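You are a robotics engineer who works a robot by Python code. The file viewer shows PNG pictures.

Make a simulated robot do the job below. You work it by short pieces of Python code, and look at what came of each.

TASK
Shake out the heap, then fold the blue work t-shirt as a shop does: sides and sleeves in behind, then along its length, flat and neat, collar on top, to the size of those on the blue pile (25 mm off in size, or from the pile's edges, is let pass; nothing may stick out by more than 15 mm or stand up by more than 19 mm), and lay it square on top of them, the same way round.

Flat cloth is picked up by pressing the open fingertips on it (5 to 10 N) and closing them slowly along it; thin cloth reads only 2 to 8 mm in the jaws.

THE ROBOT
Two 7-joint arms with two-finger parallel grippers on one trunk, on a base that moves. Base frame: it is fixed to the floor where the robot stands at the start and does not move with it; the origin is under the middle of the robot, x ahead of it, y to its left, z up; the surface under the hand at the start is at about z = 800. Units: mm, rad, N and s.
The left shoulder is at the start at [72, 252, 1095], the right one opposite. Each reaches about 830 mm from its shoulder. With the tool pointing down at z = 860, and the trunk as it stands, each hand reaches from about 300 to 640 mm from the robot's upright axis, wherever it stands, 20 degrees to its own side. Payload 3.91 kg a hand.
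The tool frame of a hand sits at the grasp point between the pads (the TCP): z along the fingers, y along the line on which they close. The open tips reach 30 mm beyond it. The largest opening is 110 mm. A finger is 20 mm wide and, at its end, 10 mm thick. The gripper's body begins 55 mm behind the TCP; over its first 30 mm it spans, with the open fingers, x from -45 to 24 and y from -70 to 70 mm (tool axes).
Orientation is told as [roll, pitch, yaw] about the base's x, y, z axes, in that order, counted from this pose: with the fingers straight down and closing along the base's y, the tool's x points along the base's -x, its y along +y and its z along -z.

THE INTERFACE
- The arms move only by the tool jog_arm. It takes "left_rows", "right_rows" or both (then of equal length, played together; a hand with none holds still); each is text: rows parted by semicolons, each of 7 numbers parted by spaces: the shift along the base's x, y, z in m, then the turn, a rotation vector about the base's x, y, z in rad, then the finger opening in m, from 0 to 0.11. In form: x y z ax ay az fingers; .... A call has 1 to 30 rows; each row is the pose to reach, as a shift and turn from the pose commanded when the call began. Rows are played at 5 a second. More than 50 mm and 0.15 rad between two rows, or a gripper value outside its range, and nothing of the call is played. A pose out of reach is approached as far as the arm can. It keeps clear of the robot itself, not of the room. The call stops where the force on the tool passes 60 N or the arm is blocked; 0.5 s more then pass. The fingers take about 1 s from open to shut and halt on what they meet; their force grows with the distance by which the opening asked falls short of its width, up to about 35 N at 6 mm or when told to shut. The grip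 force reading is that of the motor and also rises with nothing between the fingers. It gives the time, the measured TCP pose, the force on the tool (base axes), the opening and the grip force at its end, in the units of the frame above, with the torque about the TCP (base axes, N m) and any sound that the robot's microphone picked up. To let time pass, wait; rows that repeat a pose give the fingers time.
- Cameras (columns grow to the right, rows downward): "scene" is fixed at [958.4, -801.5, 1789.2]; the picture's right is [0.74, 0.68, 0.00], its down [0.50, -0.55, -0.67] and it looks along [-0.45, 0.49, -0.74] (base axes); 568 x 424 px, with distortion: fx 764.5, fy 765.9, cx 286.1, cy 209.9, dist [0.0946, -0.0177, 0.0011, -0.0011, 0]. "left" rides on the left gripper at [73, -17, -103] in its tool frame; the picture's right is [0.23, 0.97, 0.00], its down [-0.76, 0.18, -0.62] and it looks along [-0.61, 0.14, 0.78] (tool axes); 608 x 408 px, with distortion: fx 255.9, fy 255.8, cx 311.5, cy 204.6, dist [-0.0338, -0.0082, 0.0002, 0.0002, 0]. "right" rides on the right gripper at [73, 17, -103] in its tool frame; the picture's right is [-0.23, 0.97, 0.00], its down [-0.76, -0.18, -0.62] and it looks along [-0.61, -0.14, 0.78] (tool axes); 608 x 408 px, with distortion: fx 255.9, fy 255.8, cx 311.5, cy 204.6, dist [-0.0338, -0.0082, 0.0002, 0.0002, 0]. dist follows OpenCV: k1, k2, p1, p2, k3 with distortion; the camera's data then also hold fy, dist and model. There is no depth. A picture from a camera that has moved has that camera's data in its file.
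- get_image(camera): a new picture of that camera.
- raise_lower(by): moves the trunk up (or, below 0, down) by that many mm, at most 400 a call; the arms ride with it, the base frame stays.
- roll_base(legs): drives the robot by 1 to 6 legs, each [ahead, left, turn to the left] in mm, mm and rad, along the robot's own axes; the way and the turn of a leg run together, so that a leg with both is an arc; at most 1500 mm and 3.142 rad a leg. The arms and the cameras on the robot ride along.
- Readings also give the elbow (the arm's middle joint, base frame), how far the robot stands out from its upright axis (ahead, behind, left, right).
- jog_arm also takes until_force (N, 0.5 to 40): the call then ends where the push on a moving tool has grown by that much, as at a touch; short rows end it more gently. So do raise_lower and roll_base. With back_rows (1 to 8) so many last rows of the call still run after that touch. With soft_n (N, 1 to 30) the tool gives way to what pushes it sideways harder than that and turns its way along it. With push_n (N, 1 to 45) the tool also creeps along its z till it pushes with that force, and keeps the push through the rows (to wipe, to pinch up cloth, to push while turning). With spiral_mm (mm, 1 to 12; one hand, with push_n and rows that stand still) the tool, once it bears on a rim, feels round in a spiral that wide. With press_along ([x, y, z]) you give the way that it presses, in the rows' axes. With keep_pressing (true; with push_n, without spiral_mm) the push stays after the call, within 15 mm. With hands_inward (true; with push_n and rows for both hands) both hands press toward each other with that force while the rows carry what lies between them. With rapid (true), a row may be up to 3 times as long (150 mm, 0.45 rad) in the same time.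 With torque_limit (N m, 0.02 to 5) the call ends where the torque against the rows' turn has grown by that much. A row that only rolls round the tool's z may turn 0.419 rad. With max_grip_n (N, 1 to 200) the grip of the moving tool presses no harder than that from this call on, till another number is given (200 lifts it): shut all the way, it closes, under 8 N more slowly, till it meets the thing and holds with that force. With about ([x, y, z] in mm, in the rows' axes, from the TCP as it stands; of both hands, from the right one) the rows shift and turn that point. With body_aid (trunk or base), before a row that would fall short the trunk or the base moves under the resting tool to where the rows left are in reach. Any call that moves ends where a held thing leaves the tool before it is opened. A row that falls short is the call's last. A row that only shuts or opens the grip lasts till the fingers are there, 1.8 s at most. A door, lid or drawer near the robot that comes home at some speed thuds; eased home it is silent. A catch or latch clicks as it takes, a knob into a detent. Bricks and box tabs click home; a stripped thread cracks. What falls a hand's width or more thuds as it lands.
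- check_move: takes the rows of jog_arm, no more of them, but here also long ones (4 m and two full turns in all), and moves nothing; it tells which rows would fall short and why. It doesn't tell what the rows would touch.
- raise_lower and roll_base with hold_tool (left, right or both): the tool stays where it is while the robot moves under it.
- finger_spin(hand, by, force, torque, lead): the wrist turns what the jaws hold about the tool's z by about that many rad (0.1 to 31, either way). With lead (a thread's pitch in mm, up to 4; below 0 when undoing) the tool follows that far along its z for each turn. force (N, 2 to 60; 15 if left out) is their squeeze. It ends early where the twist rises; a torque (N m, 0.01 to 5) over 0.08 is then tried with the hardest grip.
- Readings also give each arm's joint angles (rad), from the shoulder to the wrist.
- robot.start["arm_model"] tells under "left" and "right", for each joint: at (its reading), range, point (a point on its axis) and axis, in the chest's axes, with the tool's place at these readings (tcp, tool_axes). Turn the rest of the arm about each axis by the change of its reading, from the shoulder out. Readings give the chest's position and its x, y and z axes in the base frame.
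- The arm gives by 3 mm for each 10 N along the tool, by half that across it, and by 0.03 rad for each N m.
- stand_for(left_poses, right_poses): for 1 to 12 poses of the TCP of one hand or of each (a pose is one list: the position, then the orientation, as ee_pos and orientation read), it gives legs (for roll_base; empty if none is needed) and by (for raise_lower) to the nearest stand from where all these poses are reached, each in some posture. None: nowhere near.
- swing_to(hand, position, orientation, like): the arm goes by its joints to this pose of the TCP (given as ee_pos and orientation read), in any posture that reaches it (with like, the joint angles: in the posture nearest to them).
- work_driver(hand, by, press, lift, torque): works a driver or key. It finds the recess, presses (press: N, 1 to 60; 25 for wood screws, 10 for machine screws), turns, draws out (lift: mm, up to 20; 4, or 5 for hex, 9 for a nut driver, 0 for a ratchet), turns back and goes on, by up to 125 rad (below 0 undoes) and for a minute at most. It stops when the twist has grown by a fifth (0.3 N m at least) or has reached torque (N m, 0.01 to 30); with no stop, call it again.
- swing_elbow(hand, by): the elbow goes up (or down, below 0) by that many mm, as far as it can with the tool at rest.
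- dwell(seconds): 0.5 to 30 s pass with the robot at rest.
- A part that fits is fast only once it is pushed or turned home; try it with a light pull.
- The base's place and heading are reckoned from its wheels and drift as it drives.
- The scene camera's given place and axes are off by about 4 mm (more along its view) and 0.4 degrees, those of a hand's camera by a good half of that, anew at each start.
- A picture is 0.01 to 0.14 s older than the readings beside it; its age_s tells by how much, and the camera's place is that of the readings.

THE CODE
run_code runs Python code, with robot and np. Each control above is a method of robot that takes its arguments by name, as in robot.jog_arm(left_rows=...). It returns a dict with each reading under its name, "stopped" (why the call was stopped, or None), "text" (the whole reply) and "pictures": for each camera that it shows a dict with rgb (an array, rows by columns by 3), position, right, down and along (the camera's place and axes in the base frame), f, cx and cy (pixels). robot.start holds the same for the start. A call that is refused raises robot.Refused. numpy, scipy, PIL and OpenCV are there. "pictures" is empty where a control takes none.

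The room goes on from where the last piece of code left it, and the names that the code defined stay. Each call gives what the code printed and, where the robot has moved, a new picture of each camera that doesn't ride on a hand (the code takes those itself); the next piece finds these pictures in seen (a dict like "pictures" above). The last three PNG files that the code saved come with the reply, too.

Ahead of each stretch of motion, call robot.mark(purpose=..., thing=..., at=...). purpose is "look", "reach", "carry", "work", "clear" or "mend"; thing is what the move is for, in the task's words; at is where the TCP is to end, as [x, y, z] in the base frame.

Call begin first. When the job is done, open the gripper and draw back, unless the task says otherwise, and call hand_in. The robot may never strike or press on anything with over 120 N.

Request:
begin()

```text
The code runs in /workdir/runs/start0.
time: 0.0
left_ee_pos: [432.0, -26.0, 1092.5]
left_orientation: [-0.007, -0.007, 0.0]
left_ft_force: [0.0, 0.0, 0.0]
left_ft_torque: [0.0, 0.0, 0.0]
left_opening: 109.9
left_grip_force: 0.1
left_joint angles: [2.519, 0.157, -1.499, 1.593, -1.154, 1.684, -1.665]
left_elbow: [375.0, 275.0, 1233.0]
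right_ee_pos: [333.2, -378.3, 1139.2]
right_orientation: [-0.003, -0.005, 0.003]
right_ft_force: [0.0, 0.0, 0.0]
right_ft_torque: [0.0, 0.0, 0.0]
right_opening: 109.9
right_grip_force: 0.0
right_joint angles: [0.632, 2.04, 0.419, 2.094, -0.899, 1.742, -2.484]
right_elbow: [82.0, -543.1, 1258.0]
trunk travel left (down, up): [-359.0, 155.0]
robot x, y, heading: [2.2, 0.7, -0.001]
stands out: [480.0, 300.0, 330.0, 620.0]
chest position: [54.5, -0.2, 1104.8]
chest axes: [[0.8648, 0.0, -0.5021], [0.0, 1.0, 0.0], [0.5021, 0.0, 0.8648]]
at 0 s; pictures: scene
```

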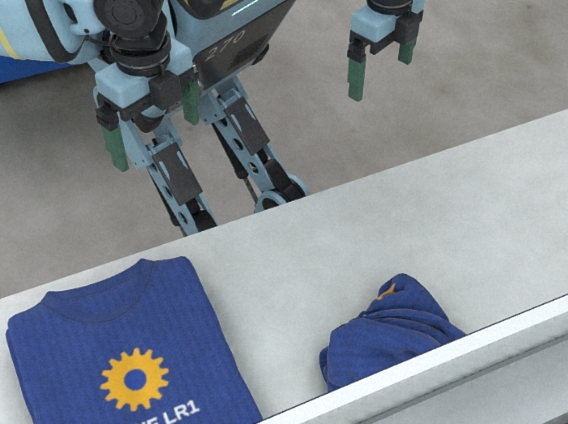

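```python
import numpy as np, cv2
from PIL import Image
print(robot.start.keys())
for k,v in robot.start.items():
    if k not in('pictures','text'): print(k,v)
P={}
for c in ['scene','left','right']:
    r=robot.get_image(camera=c)
    p=r['pictures'][c]; P[c]=p
    print(c,{k:v for k,v in p.items() if k!='rgb'})
    Image.fromarray(p['rgb']).resize((p['rgb'].shape[1]*2,p['rgb'].shape[0]*2),Image.LANCZOS).save(c+'.png')
```

```text
dict_keys(['stopped', 'text', 'time', 'left_ee_pos', 'left_orientation', 'left_ft_force', 'left_ft_torque', 'left_opening', 'left_grip_force', 'left_joint angles', 'left_elbow', 'right_ee_pos', 'right_orientation', 'right_ft_force', 'right_ft_torque', 'right_opening', 'right_grip_force', 'right_joint angles', 'right_elbow', 'trunk travel left (down, up)', 'robot x, y, heading', 'stands out', 'chest position', 'chest axes', 'pictures', 'arm_model'])
stopped None
time 0.0
left_ee_pos [432.0, -26.0, 1092.5]
left_orientation [-0.007, -0.007, 0.0]
left_ft_force [0.0, 0.0, 0.0]
left_ft_torque [0.0, 0.0, 0.0]
left_opening 109.9
left_grip_force 0.1
left_joint angles [2.519, 0.157, -1.499, 1.593, -1.154, 1.684, -1.665]
left_elbow [375.0, 275.0, 1233.0]
right_ee_pos [333.2, -378.3, 1139.2]
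right_orientation [-0.003, -0.005, 0.003]
right_ft_force [0.0, 0.0, 0.0]
right_ft_torque [0.0, 0.0, 0.0]
right_opening 109.9
right_grip_force 0.0
right_joint angles [0.632, 2.04, 0.419, 2.094, -0.899, 1.742, -2.484]
right_elbow [82.0, -543.1, 1258.0]
trunk travel left (down, up) [-359.0, 155.0]
robot x, y, heading [2.2, 0.7, -0.001]
stands out [480.0, 300.0, 330.0, 620.0]
chest position [54.5, -0.2, 1104.8]
chest axes [[0.8648, 0.0, -0.5021], [0.0, 1.0, 0.0], [0.5021, 0.0, 0.8648]]
arm_model {'left': {'at': [2.51851, 0.15743, -1.49889, 1.59331, -1.15436, 1.68389, -1.66504], 'range': [[-1.15192, 2.96706], [-0.40143, 2.56563], [-2.56563, 2.56563], [0.03491, 2.51327], [-2.86234, 2.86234], [-2.00713, 2.00713], [-3.00197, 3.00197]], 'point': [[20.0, 182.0, 0.0], [20.0, 252.0, 0.0], [77.5, 267.6, 80.1], [212.8, 274.6, 272.0], [232.1, 181.5, 311.0], [236.2, -25.0, 342.5], [264.2, -25.4, 295.1]], 'axis': [[0.0, -1.0, 0.0], [-0.812, 0.0, 0.5836], [-0.5764, -0.1567, -0.802], [0.8165, -0.0709, -0.5729], [-0.0199, 0.9884, -0.1508], [0.8579, 0.0943, 0.505], [-0.5078, 0.0069, 0.8614]], 'slides': [False, False, False, False, False, False, False], 'tcp': [332.7, -26.3, 178.8], 'tool_axes': [[-0.8615, -0.0001, -0.5078], [0.0034, 1.0, -0.006], [0.5078, -0.0069, -0.8614]]}, 'right': {'at': [0.63216, 2.03942, 0.41923, 2.09509, -0.89832, 1.74166, -2.48395], 'range': [[-1.15192, 2.96706], [-0.40143, 2.56563], [-2.56563, 2.56563], [0.03491, 2.51327], [-2.86234, 2.86234], [-2.00713, 2.00713], [-3.00197, 3.00197]], 'point': [[20.0, -182.0, 0.0], [20.0, -252.0, 0.0], [-6.6, -341.1, 36.4], [-53.2, -543.4, 146.3], [5.3, -504.3, 221.2], [127.7, -377.7, 333.6], [155.5, -377.9, 286.2]], 'axis': [[0.0, -1.0, 0.0], [-0.8067, 0.0, -0.5909], [-0.2669, -0.8922, 0.3644], [-0.8099, 0.4126, 0.4169], [0.5858,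 0.6058, 0.5384], [-0.5283, 0.7892, -0.3132], [0.5062, -0.0034, -0.8624]], 'slides': [False, False, False, False, False, False, False], 'tcp': [223.9, -378.4, 169.8], 'tool_axes': [[-0.8624, -0.0036, -0.5061], [-0.0013, 1.0, -0.0048], [0.5062, -0.0034, -0.8624]]}}
scene {'position': array([ 958.4, -801.5, 1789.2]), 'right': array([0.7373, 0.6756, 0.    ]), 'down': array([ 0.5014, -0.5472, -0.6702]), 'along': array([-0.4528,  0.4941, -0.7422]), 'f': 764.5, 'cx': 286.1, 'cy': 209.9, 'fy': 765.9, 'dist': array([ 0.0946, -0.0177,  0.0011, -0.0011,  0.    ]), 'model': 'radial', 'age_s': 0.077}
left {'position': array([ 359.7,  -42.2, 1194.8]), 'right': array([-0.228 ,  0.9736, -0.0098]), 'down': array([0.7576, 0.1837, 0.6262]), 'along': array([ 0.6115,  0.1354, -0.7795]), 'f': 255.9, 'cx': 311.5, 'cy': 204.6, 'fy': 255.8, 'dist': array([-0.0338, -0.0082,  0.0002,  0.0002,  0.    ]), 'model': 'radial', 'age_s': 0.071}
right {'position': array([ 259.2, -360.8, 1241.1]), 'right': array([ 0.2233,  0.9747, -0.0041]), 'down': array([ 0.7598, -0.1714,  0.6272]), 'along': array([ 0.6107, -0.1432, -0.7789]), 'f': 255.9, 'cx': 311.5, 'cy': 204.6, 'fy': 255.8, 'dist': array([-0.0338, -0.0082,  0.0002,  0.0002,  0.    ]), 'model': 'radial', 'age_s': 0.071}
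at 0 s; pictures: scene.png, left.png, right.png
```

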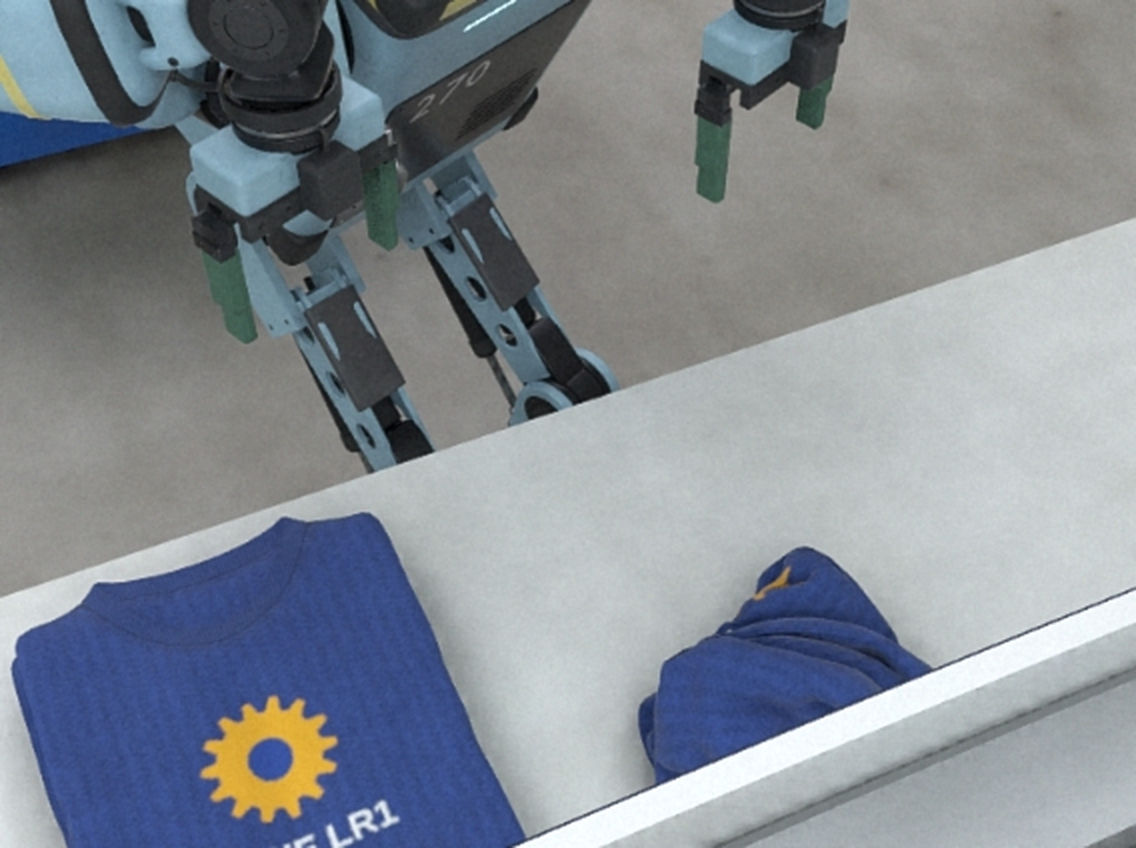

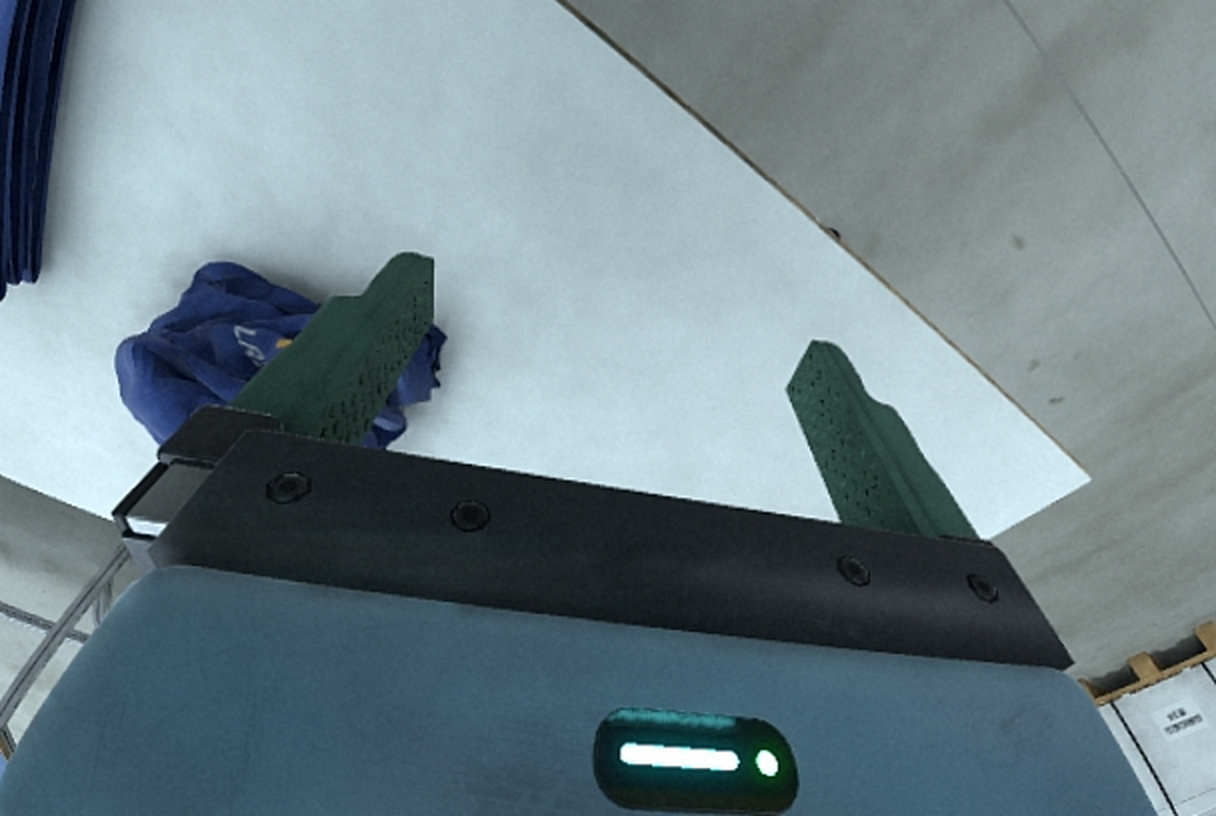

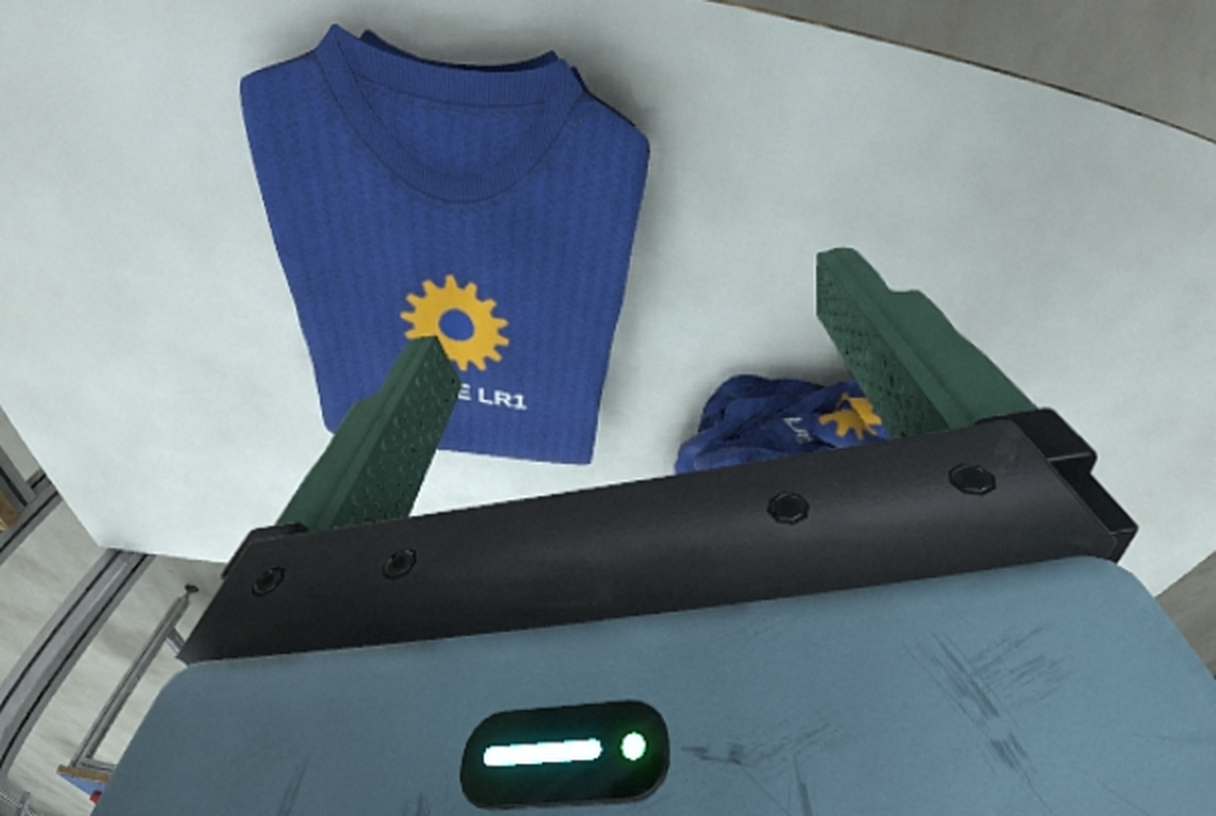

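```python
def camK(p):
    return np.array([[p['f'],0,p['cx']],[0,p.get('fy',p['f']),p['cy']],[0,0,1.]]), np.array(p.get('dist',np.zeros(5)),float)
def camR(p):
    R=np.array([p['right'],p['down'],p['along']],float)
    u,s,vt=np.linalg.svd(R); return u@vt
def proj(p,X):
    X=np.atleast_2d(np.array(X,float)); K,d=camK(p)
    c=(X-p['position'])@camR(p).T
    z=np.where(c[:,2]>1e-6,c[:,2],1e-6)
    x=c[:,0]/z;y=c[:,1]/z;r2=x*x+y*y
    k=1+d[0]*r2+d[1]*r2**2+d[4]*r2**3
    xd=x*k+2*d[2]*x*y+d[3]*(r2+2*x*x); yd=y*k+d[2]*(r2+2*y*y)+2*d[3]*x*y
    uv=np.stack([K[0,0]*xd+K[0,2],K[1,1]*yd+K[1,2]],1)
    uv[(c[:,2]<=0)|(r2>3.2)]=-1e4
    return uv
def ray(p,u,v):
    K,d=camK(p)
    n=cv2.undistortPointsIter(np.array([[[u,v]]],float),K,d,None,None,(3,50,1e-9))[0,0]
    r=np.array([n[0],n[1],1])@camR(p); return r/np.linalg.norm(r)
def hit(p,u,v,z=800):
    r=ray(p,u,v); o=np.array(p['position'],float); return o+r*(z-o[2])/r[2]
def tri(obs):
    A=np.zeros((3,3));b=np.zeros(3)
    for p,u,v in obs:
        r=ray(p,u,v);M=np.eye(3)-np.outer(r,r);A+=M;b+=M@p['position']
    X=np.linalg.solve(A,b)
    return X,[np.linalg.norm(np.cross(X-p['position'],ray(p,u,v))) for p,u,v in obs]
def ortho(p,xr=(100,1100),yr=(-900,900),z=800,s=0.7,grid=100,name=None):
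    # picture: up=+x, left=+y
    H=int((xr[1]-xr[0])*s);W=int((yr[1]-yr[0])*s)
    xs=xr[1]-(np.arange(H)+.5)/s; ys=yr[1]-(np.arange(W)+.5)/s
    X,Y=np.meshgrid(xs,ys,indexing='ij')
    uv=proj(p,np.stack([X.ravel(),Y.ravel(),np.full(X.size,z)],1)).reshape(H,W,2).astype(np.float32)
    im=cv2.remap(p['rgb'],uv[...,0],uv[...,1],cv2.INTER_CUBIC,borderValue=(0,0,0))
    im=np.ascontiguousarray(im)
    if grid:
        ov=im.copy()
        for x in range(int(np.ceil(xr[0]/grid))*grid,xr[1]+1,grid):
            r=int((xr[1]-x)*s); cv2.line(ov,(0,r),(W,r),(255,60,60),1)
        for y in range(int(np.ceil(yr[0]/grid))*grid,yr[1]+1,grid):
            c=int((yr[1]-y)*s); cv2.line(ov,(c,0),(c,H),(255,60,60),1)
        im=cv2.addWeighted(ov,.35,im,.65,0)
        for x in range(int(np.ceil(xr[0]/grid))*grid,xr[1]+1,grid):
            r=int((xr[1]-x)*s); cv2.putText(im,str(x),(2,r-2),0,.4,(255,255,0),1)
        for y in range(int(np.ceil(yr[0]/grid))*grid,yr[1]+1,grid):
            c=int((yr[1]-y)*s); cv2.putText(im,str(y),(c+2,12),0,.4,(255,255,0),1)
    if name: Image.fromarray(im).save(name)
    return im
for c in P: ortho(P[c],xr=(0,1200),yr=(-1100,900),s=0.6,name='o_'+c+'.png')
```

```text
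at 0 s; pictures: o_scene.png, o_left.png, o_right.png
```

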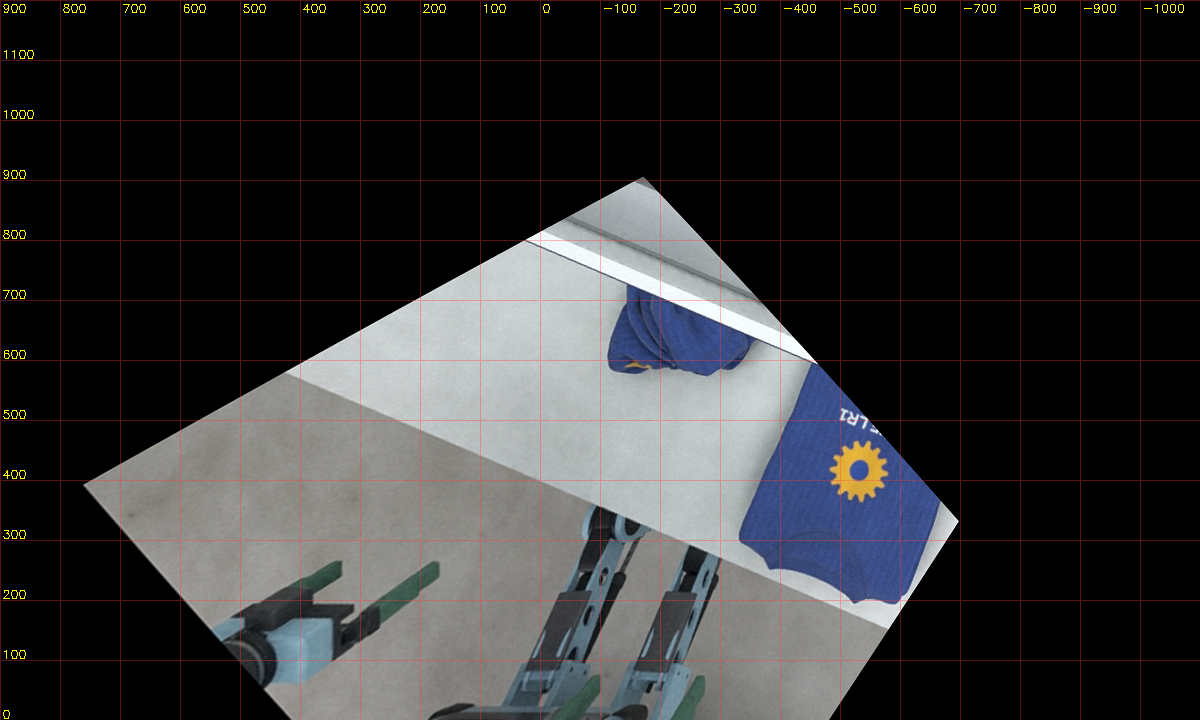

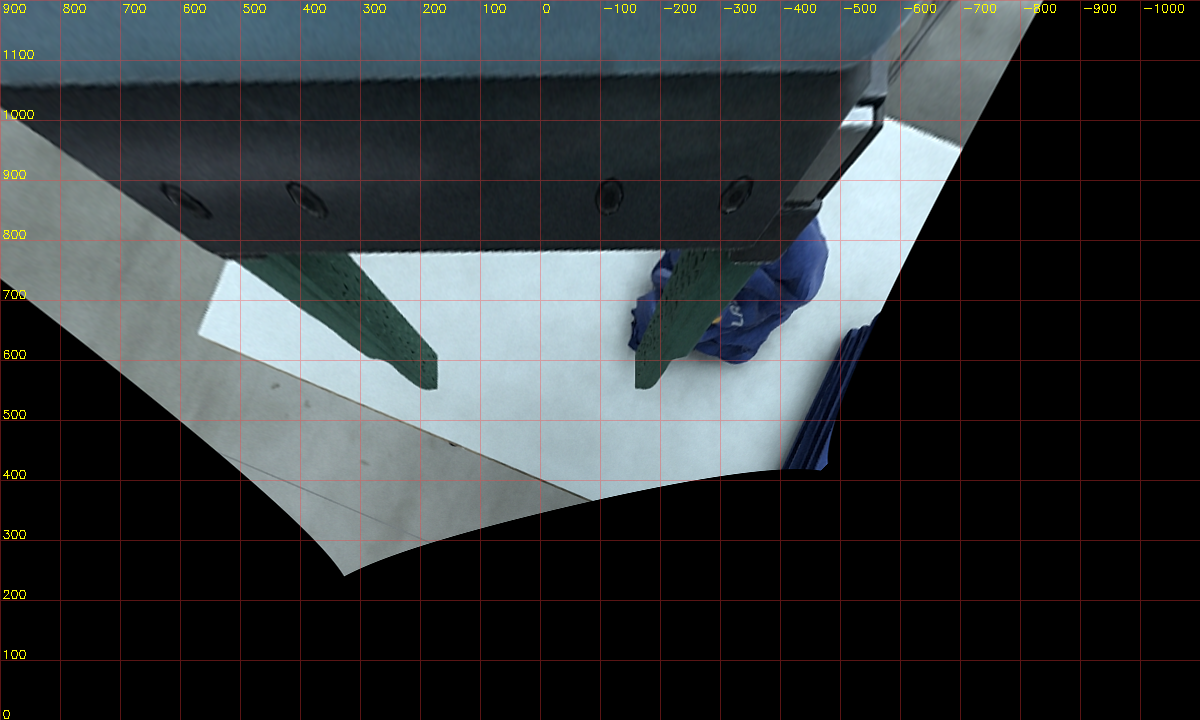

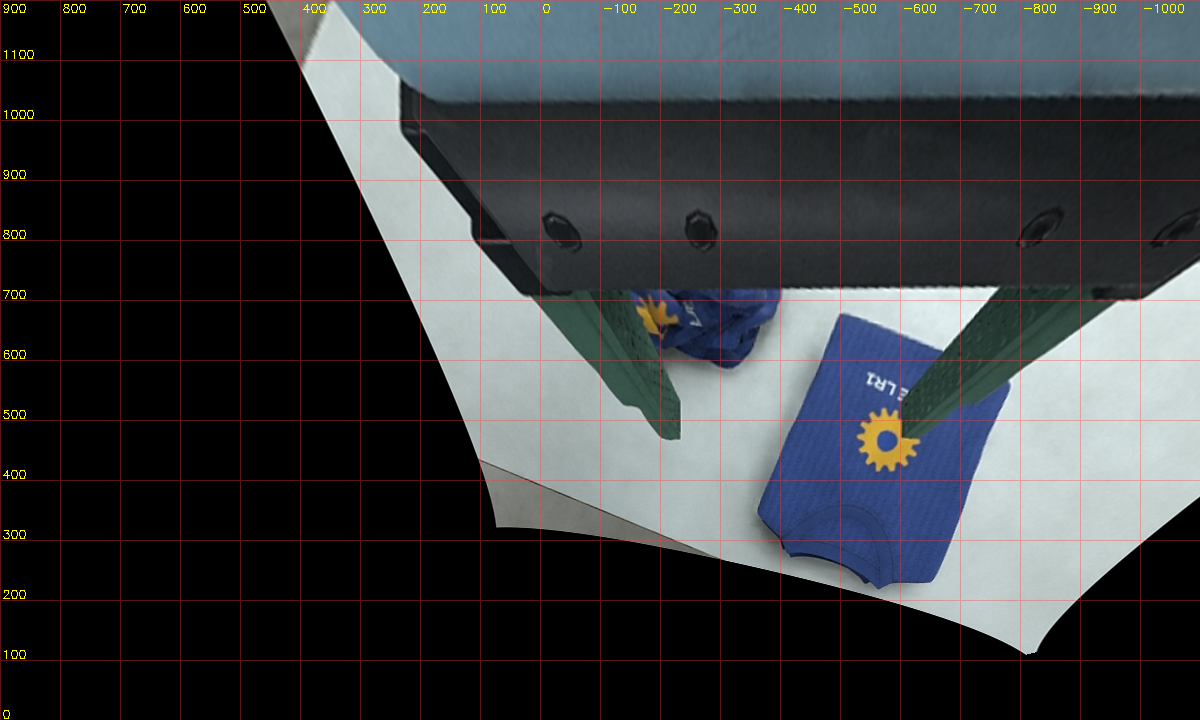

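```python
def crop(p,box,k=4,name='c.png',step=10):
    x0,y0,x1,y1=box
    im=cv2.resize(p['rgb'][y0:y1,x0:x1],None,fx=k,fy=k,interpolation=cv2.INTER_CUBIC).copy()
    for x in range((x0//step+1)*step,x1,step):
        c=int((x-x0+.5)*k); cv2.line(im,(c,0),(c,6),(255,0,0),1)
        if x%(step*2)==0: cv2.putText(im,str(x),(c-12,18),0,.4,(255,0,0),1)
    for y in range((y0//step+1)*step,y1,step):
        r=int((y-y0+.5)*k); cv2.line(im,(0,r),(6,r),(255,0,0),1)
        if y%(step*2)==0: cv2.putText(im,str(y),(8,r+4),0,.4,(255,0,0),1)
    Image.fromarray(im).save(name)
S,L,Rr=P['scene'],P['left'],P['right']
h=lambda u,v:((u-.5)/2,(v-.5)/2)
print('gear',tri([(S,*h(270,759)),(Rr,*h(456,324))]))
print('left shoulder corner',tri([(S,*h(372,514)),(Rr,*h(649,142))]))
print('right shoulder corner',tri([(S,*h(17,637)),(Rr,*h(241,78))]))
print('collar pts',tri([(S,*h(284,517)),(Rr,*h(553,52))]),tri([(S,*h(95,584)),(Rr,*h(334,25))]))
for nm,p,pts in [('S',S,[(0,597),(600,393),(1135,217)]),('L',L,[(560,0),(1091,479),(985,538),(0,476),(110,515)]),('R',Rr,[(715,2),(1215,141),(101,545),(225,562),(40,470),(1160,592),(1215,550)])]:
    for q in pts: print(nm,q,hit(p,*h(*q)).round())
crop(Rr,(0,180,160,408),5,'c1.png'); crop(L,(0,200,160,408),5,'c2.png')
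```

```text
gear (array([ 441.74091604, -549.41794539,  851.65545727]), [np.float64(3.762322663678038), np.float64(3.7623226636780247)])
left shoulder corner (array([ 337.45157804, -359.45791749,  853.70658585]), [np.float64(2.9540221779066385), np.float64(2.9540221779065723)])
right shoulder corner (array([ 236.13615722, -607.69842609,  861.13770546]), [np.float64(3.5725028601082265), np.float64(3.572502860108155)])
collar pts (array([ 276.12370314, -405.60499101,  841.09535376]), [np.float64(8.3171449176587), np.float64(8.31714491765893)]) (array([ 225.80091357, -539.55538819,  845.50127984]), [np.float64(4.191952471582563), np.float64(4.19195247158269)])
S (0, 597) [ 151. -581.  800.]
S (600, 393) [ 351. -103.  800.]
S (1135, 217) [579. 425. 800.]
L (560, 0) [365. -85. 800.]
L (1091, 479) [642. 569. 800.]
L (985, 538) [764. 516. 800.]
L (0, 476) [ 956. -706.  800.]
L (110, 515) [ 993. -574.  800.]
R (715, 2) [ 269. -301.  800.]
R (1215, 141) [433. 102. 800.]
R (101, 545) [  688. -1277.   800.]
R (225, 562) [  762. -1100.   800.]
R (40, 470) [  534. -1225.   800.]
R (1160, 592) [1189.  352.  800.]
R (1215, 550) [1083.  397.  800.]
at 0 s; pictures: c1.png, c2.png
```

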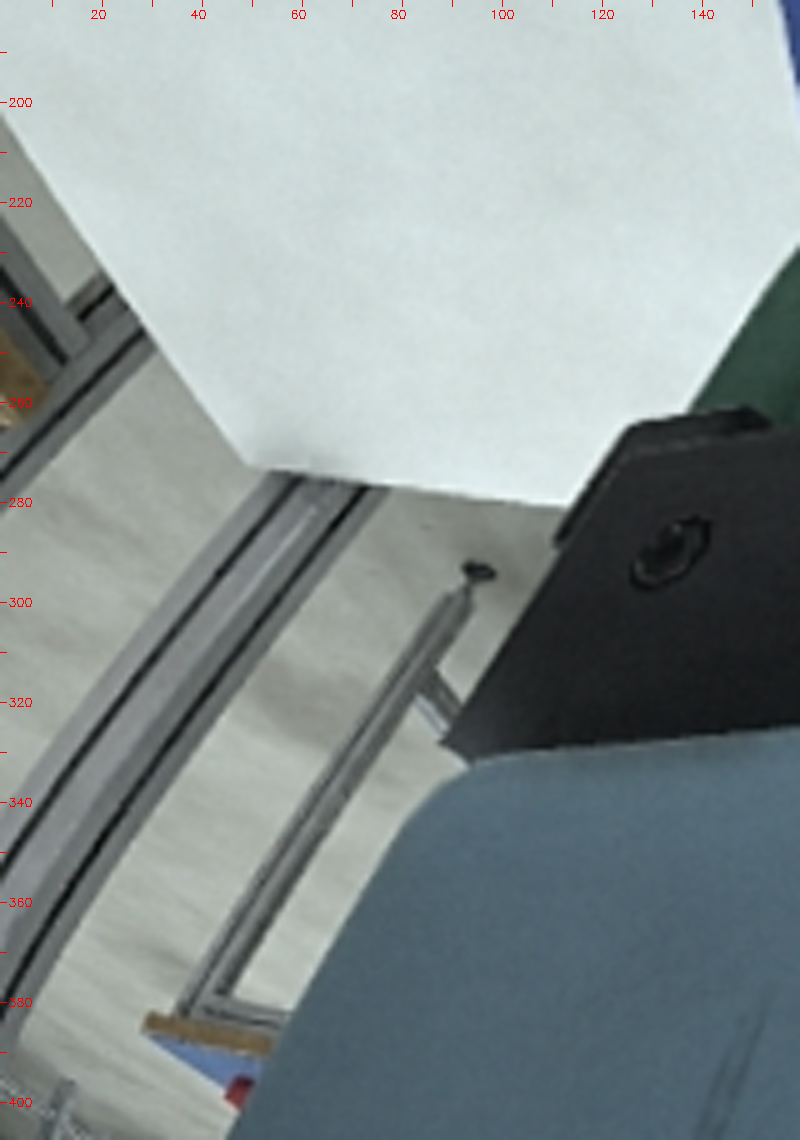

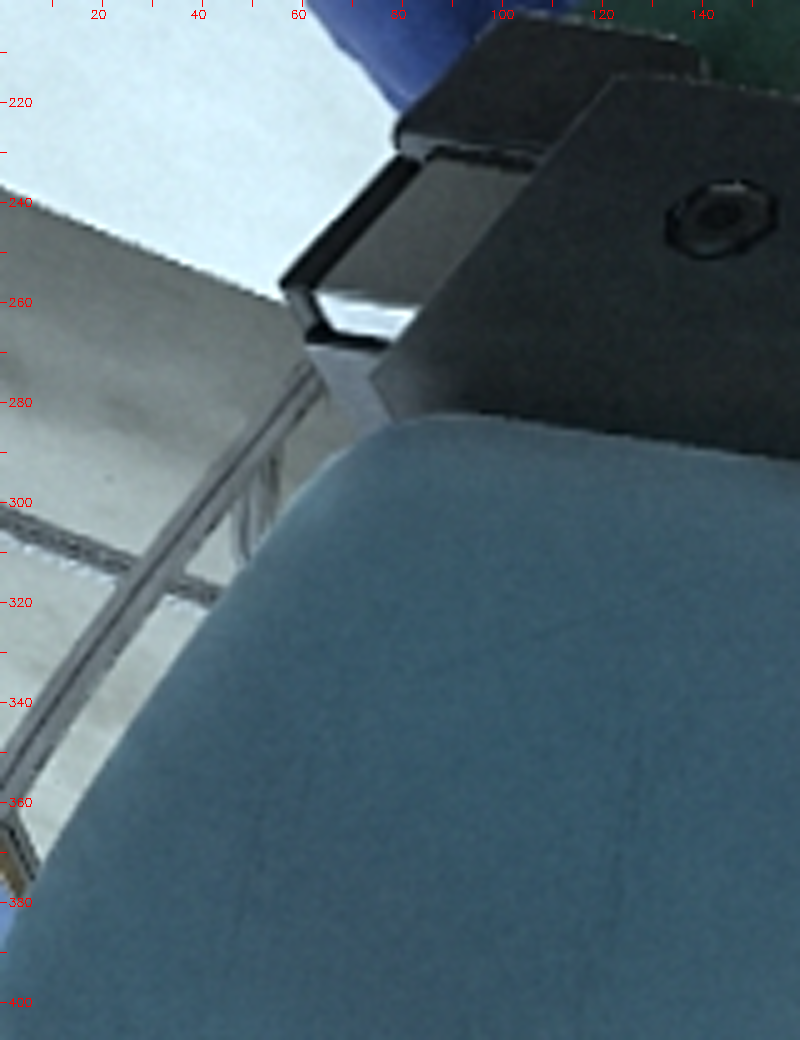

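```python
from scipy.spatial.transform import Rotation as Rot, Slerp
from scipy.optimize import least_squares
def sym(p,a,b):
    f=lambda x:np.r_[proj(p,[x[0],-x[1],x[2]])[0]-a,proj(p,[x[0],x[1],x[2]])[0]-b]
    s=least_squares(f,[0,100,700]); return s.x.round(),np.round(s.fun,1)
print('hip',sym(S,h(282,330),h(425,245)))
print('cover top',sym(S,h(330,297),h(466,205)))
print('cover bottom',sym(S,h(385,397),h(520,297)))
crop(S,(80,0,330,250),4,'c1.png')
pts=np.array([[151,-581],[351,-103],[579,425],[365,-85],[642,569],[269,-301],[433,102]])
k=np.polyfit(pts[:,1],pts[:,0],1); A0=-np.arctan(k[0]); print(np.degrees(A0),k)
RT=Rot.from_rotvec([0,0,A0]).as_matrix(); OT=RT@np.array([k[1]*np.cos(A0),0,0])
toT=lambda X:(np.array(X,float)-OT)@RT
toB=lambda X:np.array(X,float)@RT.T+OT
for q in [(642,569),(956,-706),(688,-1277),(1189,352),(337,-359),(236,-608),(0,0)]: print(q,toT([*q,800]).round())
def orthoT(p,ur=(-100,850),vr=(-600,850),z=800,s=0.8,grid=100,name=None,gain=1.0):
    q=dict(p); q['position']=toT(p['position'])
    for a in('right','down','along'): q[a]=np.array(p[a])@RT
    if gain!=1: q['rgb']=(255*(p['rgb']/255.)**(1/gain)).astype(np.uint8)
    return ortho(q,ur,vr,z,s,grid,name)
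orthoT(Rr,(0,450),(-550,-100),z=855,s=2,grid=50,name='c2.png')
orthoT(S,(0,450),(-550,-100),z=855,s=2,grid=50,name='c3.png')
```

```text
hip (array([-121.,  108.,  562.]), array([ 1.3,  1.9, -1.4, -2. ]))
cover top (array([-32., 101., 672.]), array([-0.1, -0.1,  0.1,  0.1]))
cover bottom (array([ 45., 106., 576.]), array([-0.1, -0.2,  0.1,  0.2]))
-23.076248161471764 [  0.42604626 396.98897102]
(642, 569) [  2. 775. 800.]
(956, -706) [ 791. -275.  800.]
(688, -1277) [ 768. -905.  800.]
(1189, 352) [591. 790. 800.]
(337, -359) [  86. -198.  800.]
(236, -608) [  90. -467.  800.]
(0, 0) [-365.   -0.  800.]
at 0 s; pictures: c1.png, c2.png, c3.png
```

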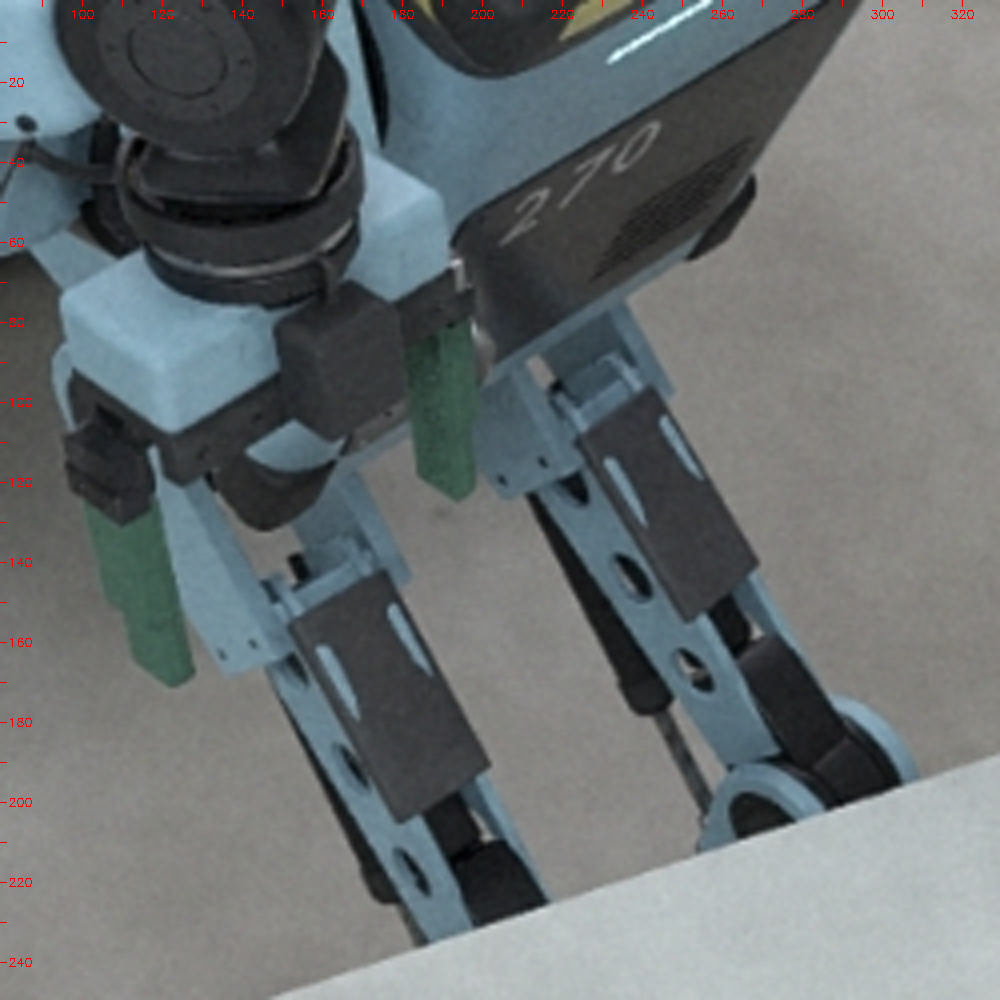

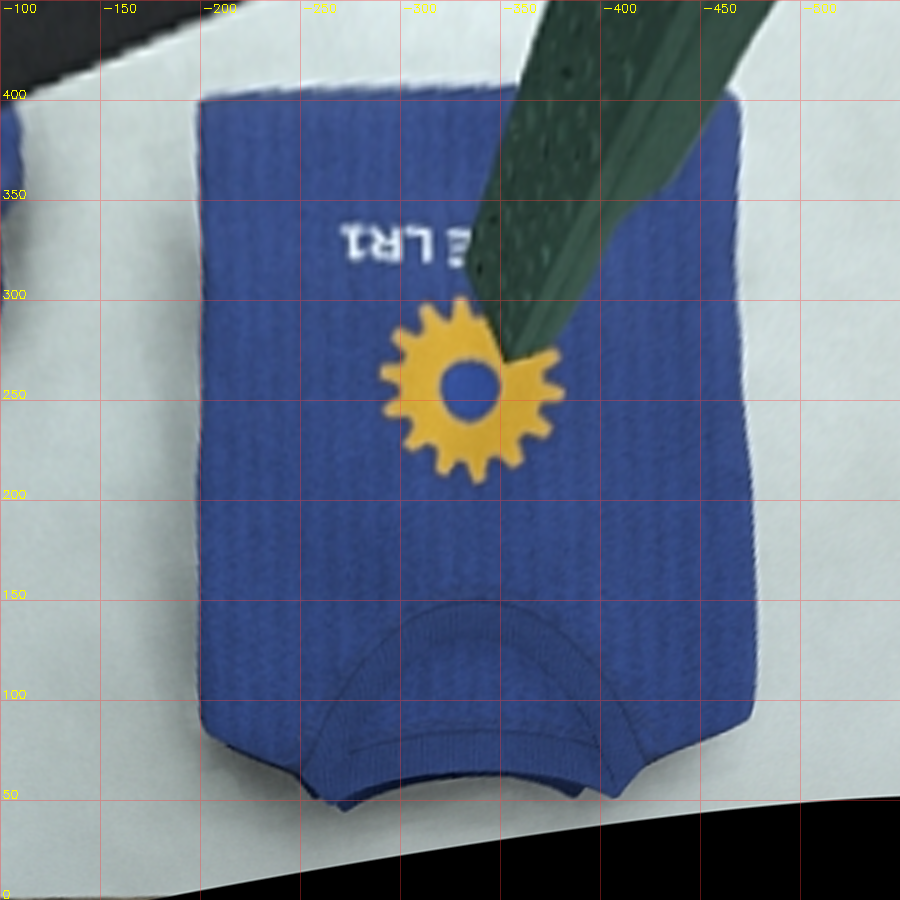

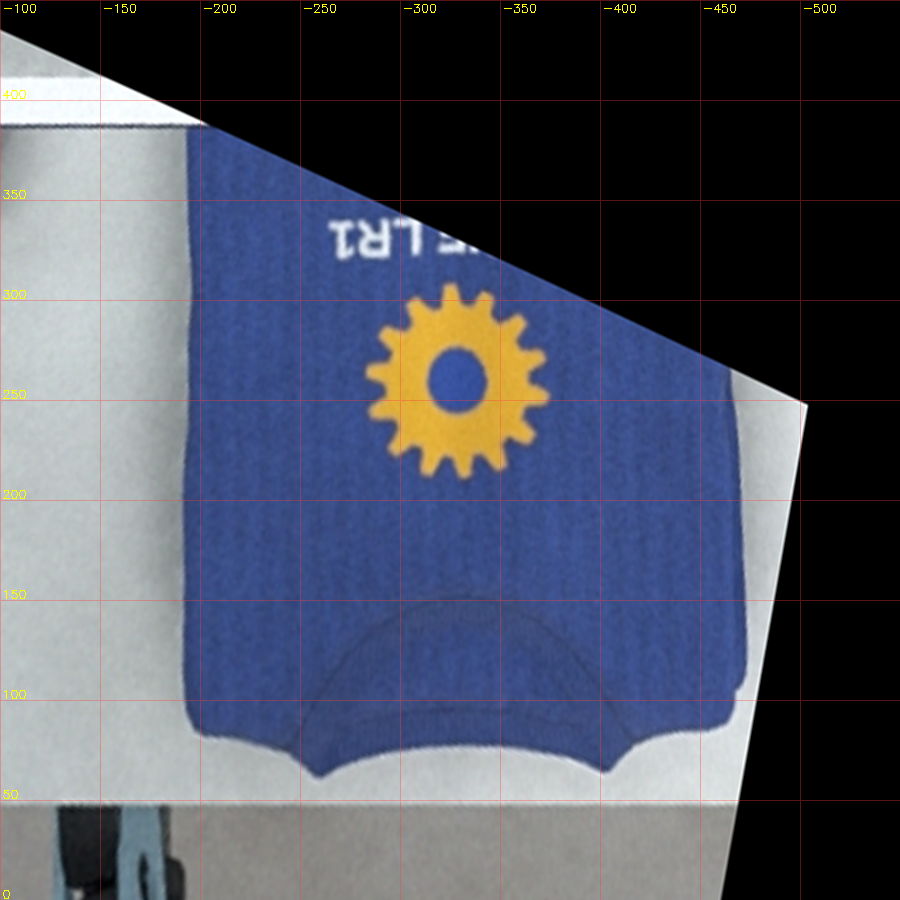

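```python
RD=np.diag([-1.,1,-1])
ST=dict(robot.start)
def upd(r):
    for k,v in r.items():
        if k not in('pictures','text','arm_model'): ST[k]=v
    return r
def ori(roll=0,pitch=0,yaw=0):  # degrees, table frame
    return Rot.from_euler('xyz',[roll,pitch,yaw],degrees=True).as_matrix()@RD
def curB(hd): return np.array(ST[hd+'_ee_pos'],float), Rot.from_euler('xyz',ST[hd+'_orientation']).as_matrix()@RD
def cur(hd):
    p,R=curB(hd); return toT(p),RT.T@R
def eul(R): return Rot.from_matrix(R@RD).as_euler('xyz',degrees=True)
def baseT():
    x,y,t=ST['robot x, y, heading']; q=toT([x,y,0]); return q[0],q[1],t-A0
def status():
    for hd in('left','right'):
        p,R=cur(hd); print(hd,p.round(1),eul(R).round(1),'open',ST[hd+'_opening'],'grip',ST[hd+'_grip_force'],'F',(np.array(ST[hd+'_ft_force'])@RT).round(1),'q',np.round(ST[hd+'_joint angles'],2),'elb',toT(ST[hd+'_elbow']).round())
    b=baseT(); print('base',np.round(b[:2],1),round(np.degrees(b[2]),2),'chest',toT(ST['chest position']).round(),'tilt',round(np.degrees(np.arcsin(-ST['chest axes'][0][2])),1),'trunk',ST['trunk travel left (down, up)'],'t',ST['time'],'stopped',ST['stopped'])
def leg_to(u,v,hdg=0):
    bu,bv,bt=baseT(); th=np.radians(hdg)-bt
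    d=np.array([u-bu,v-bv]); a=-(bt+th/2); c,s=np.cos(a),np.sin(a)
    l=np.array([c*d[0]-s*d[1],s*d[0]+c*d[1]])/np.sinc(th/2/np.pi)
    return [float(l[0]),float(l[1]),float(th)]
def mark(purpose,thing,at): robot.mark(purpose=purpose,thing=thing,at=[float(x) for x in toB(at)])
def snap(c,name=None,k=2,flip=True,gain=1.0):
    r=upd(robot.get_image(camera=c)); p=r['pictures'][c]; P[c]=p
    if name:
        im=p['rgb']
        if gain!=1: im=(255*(im/255.)**(1/gain)).astype(np.uint8)
        im=cv2.resize(im,None,fx=k,fy=k,interpolation=cv2.INTER_CUBIC)
        Image.fromarray(im).save(name)
    return p
def pT(p):
    q=dict(p); q['position']=toT(p['position'])
    for a in('right','down','along'): q[a]=np.array(p[a])@RT
    return q
for z in(0,300,600): print(z,toT(hit(S,5,82,z)).round(),toT(hit(S,80,60,z)).round())
print(toT(hit(L,*h(835,233),0)))
status(); print(leg_to(-365,270))
```

```text
0 [-1637.  -368.     0.] [-1658.   -88.     0.]
300 [-1223.  -367.   300.] [-1240.  -134.   300.]
600 [-809. -366.  600.] [-823. -180.  600.]
[ 35.03188954 743.84143632   0.        ]
left [  42.4  145.4 1092.5] [-0.4 -0.4 23.1] open 109.9 grip 0.1 F [0. 0. 0.] q [ 2.52  0.16 -1.5   1.59 -1.15  1.68 -1.66] elb [-128.  400. 1233.]
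right [  89.6 -217.4 1139.2] [-0.2 -0.3 23.2] open 109.9 grip 0.0 F [0. 0. 0.] q [ 0.63  2.04  0.42  2.09 -0.9   1.74 -2.48] elb [ -77. -468. 1258.]
base [-363.5    1.5] 23.02 chest [-315.   21. 1105.] tilt 30.1 trunk [-359.0, 155.0] t 0.0 stopped None
[52.42905942960243, 265.1790841375598, -0.4017565094249703]
at 0 s; pictures: none, as the robot has not moved
```

```python
mark('reach','heap',[-30,-108,1139])
r=upd(robot.roll_base(legs=[leg_to(-365,270)])); print(r['text']); status()
for c in('left','right'): snap(c,c+'.png')
```

```text
time: 3.0
left_ee_pos: [491.9, 53.5, 1092.4]
left_orientation: [-0.007, -0.007, -0.405]
left_ft_force: [-0.1, 0.0, 0.1]
left_ft_torque: [0.0, -0.01, 0.0]
left_opening: 109.9
left_grip_force: 0.0
left_joint angles: [2.519, 0.157, -1.499, 1.593, -1.154, 1.684, -1.665]
left_elbow: [558.1, 352.9, 1232.9]
right_ee_pos: [262.9, -231.5, 1139.1]
right_orientation: [-0.003, -0.005, -0.401]
right_ft_force: [-0.2, -0.1, -0.1]
right_ft_torque: [0.01, -0.03, 0.0]
right_opening: 109.9
right_grip_force: 0.0
right_joint angles: [0.632, 2.04, 0.419, 2.094, -0.899, 1.742, -2.484]
right_elbow: [-33.1, -284.0, 1258.0]
trunk travel left (down, up): [-359.0, 155.0]
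robot x, y, heading: [101.5, 245.9, -0.402]
stands out: [480.0, 300.0, 330.0, 630.0]
chest position: [155.3, 226.2, 1104.8]
chest axes: [[0.7952, -0.34, -0.502], [0.3934, 0.9194, 0.0006], [0.4613, -0.198, 0.8649]]
left [  66.3  242.  1092.4] [-0.4 -0.4 -0.1] open 109.9 grip 0.0 F [-0.1 -0.   0.1] q [ 2.52  0.16 -1.5   1.59 -1.15  1.68 -1.66] elb [  10.  543. 1233.]
right [ -32.6 -109.9 1139.1] [-0.2 -0.3  0.1] open 109.9 grip 0.0 F [-0.1 -0.2 -0.1] q [ 0.63  2.04  0.42  2.09 -0.9   1.74 -2.48] elb [-284. -274. 1258.]
base [-368.2  266. ] 0.04 chest [-311.  269. 1105.] tilt 30.1 trunk [-359.0, 155.0] t 3.0 stopped None
at 3 s; pictures: scene, left.png, right.png
```

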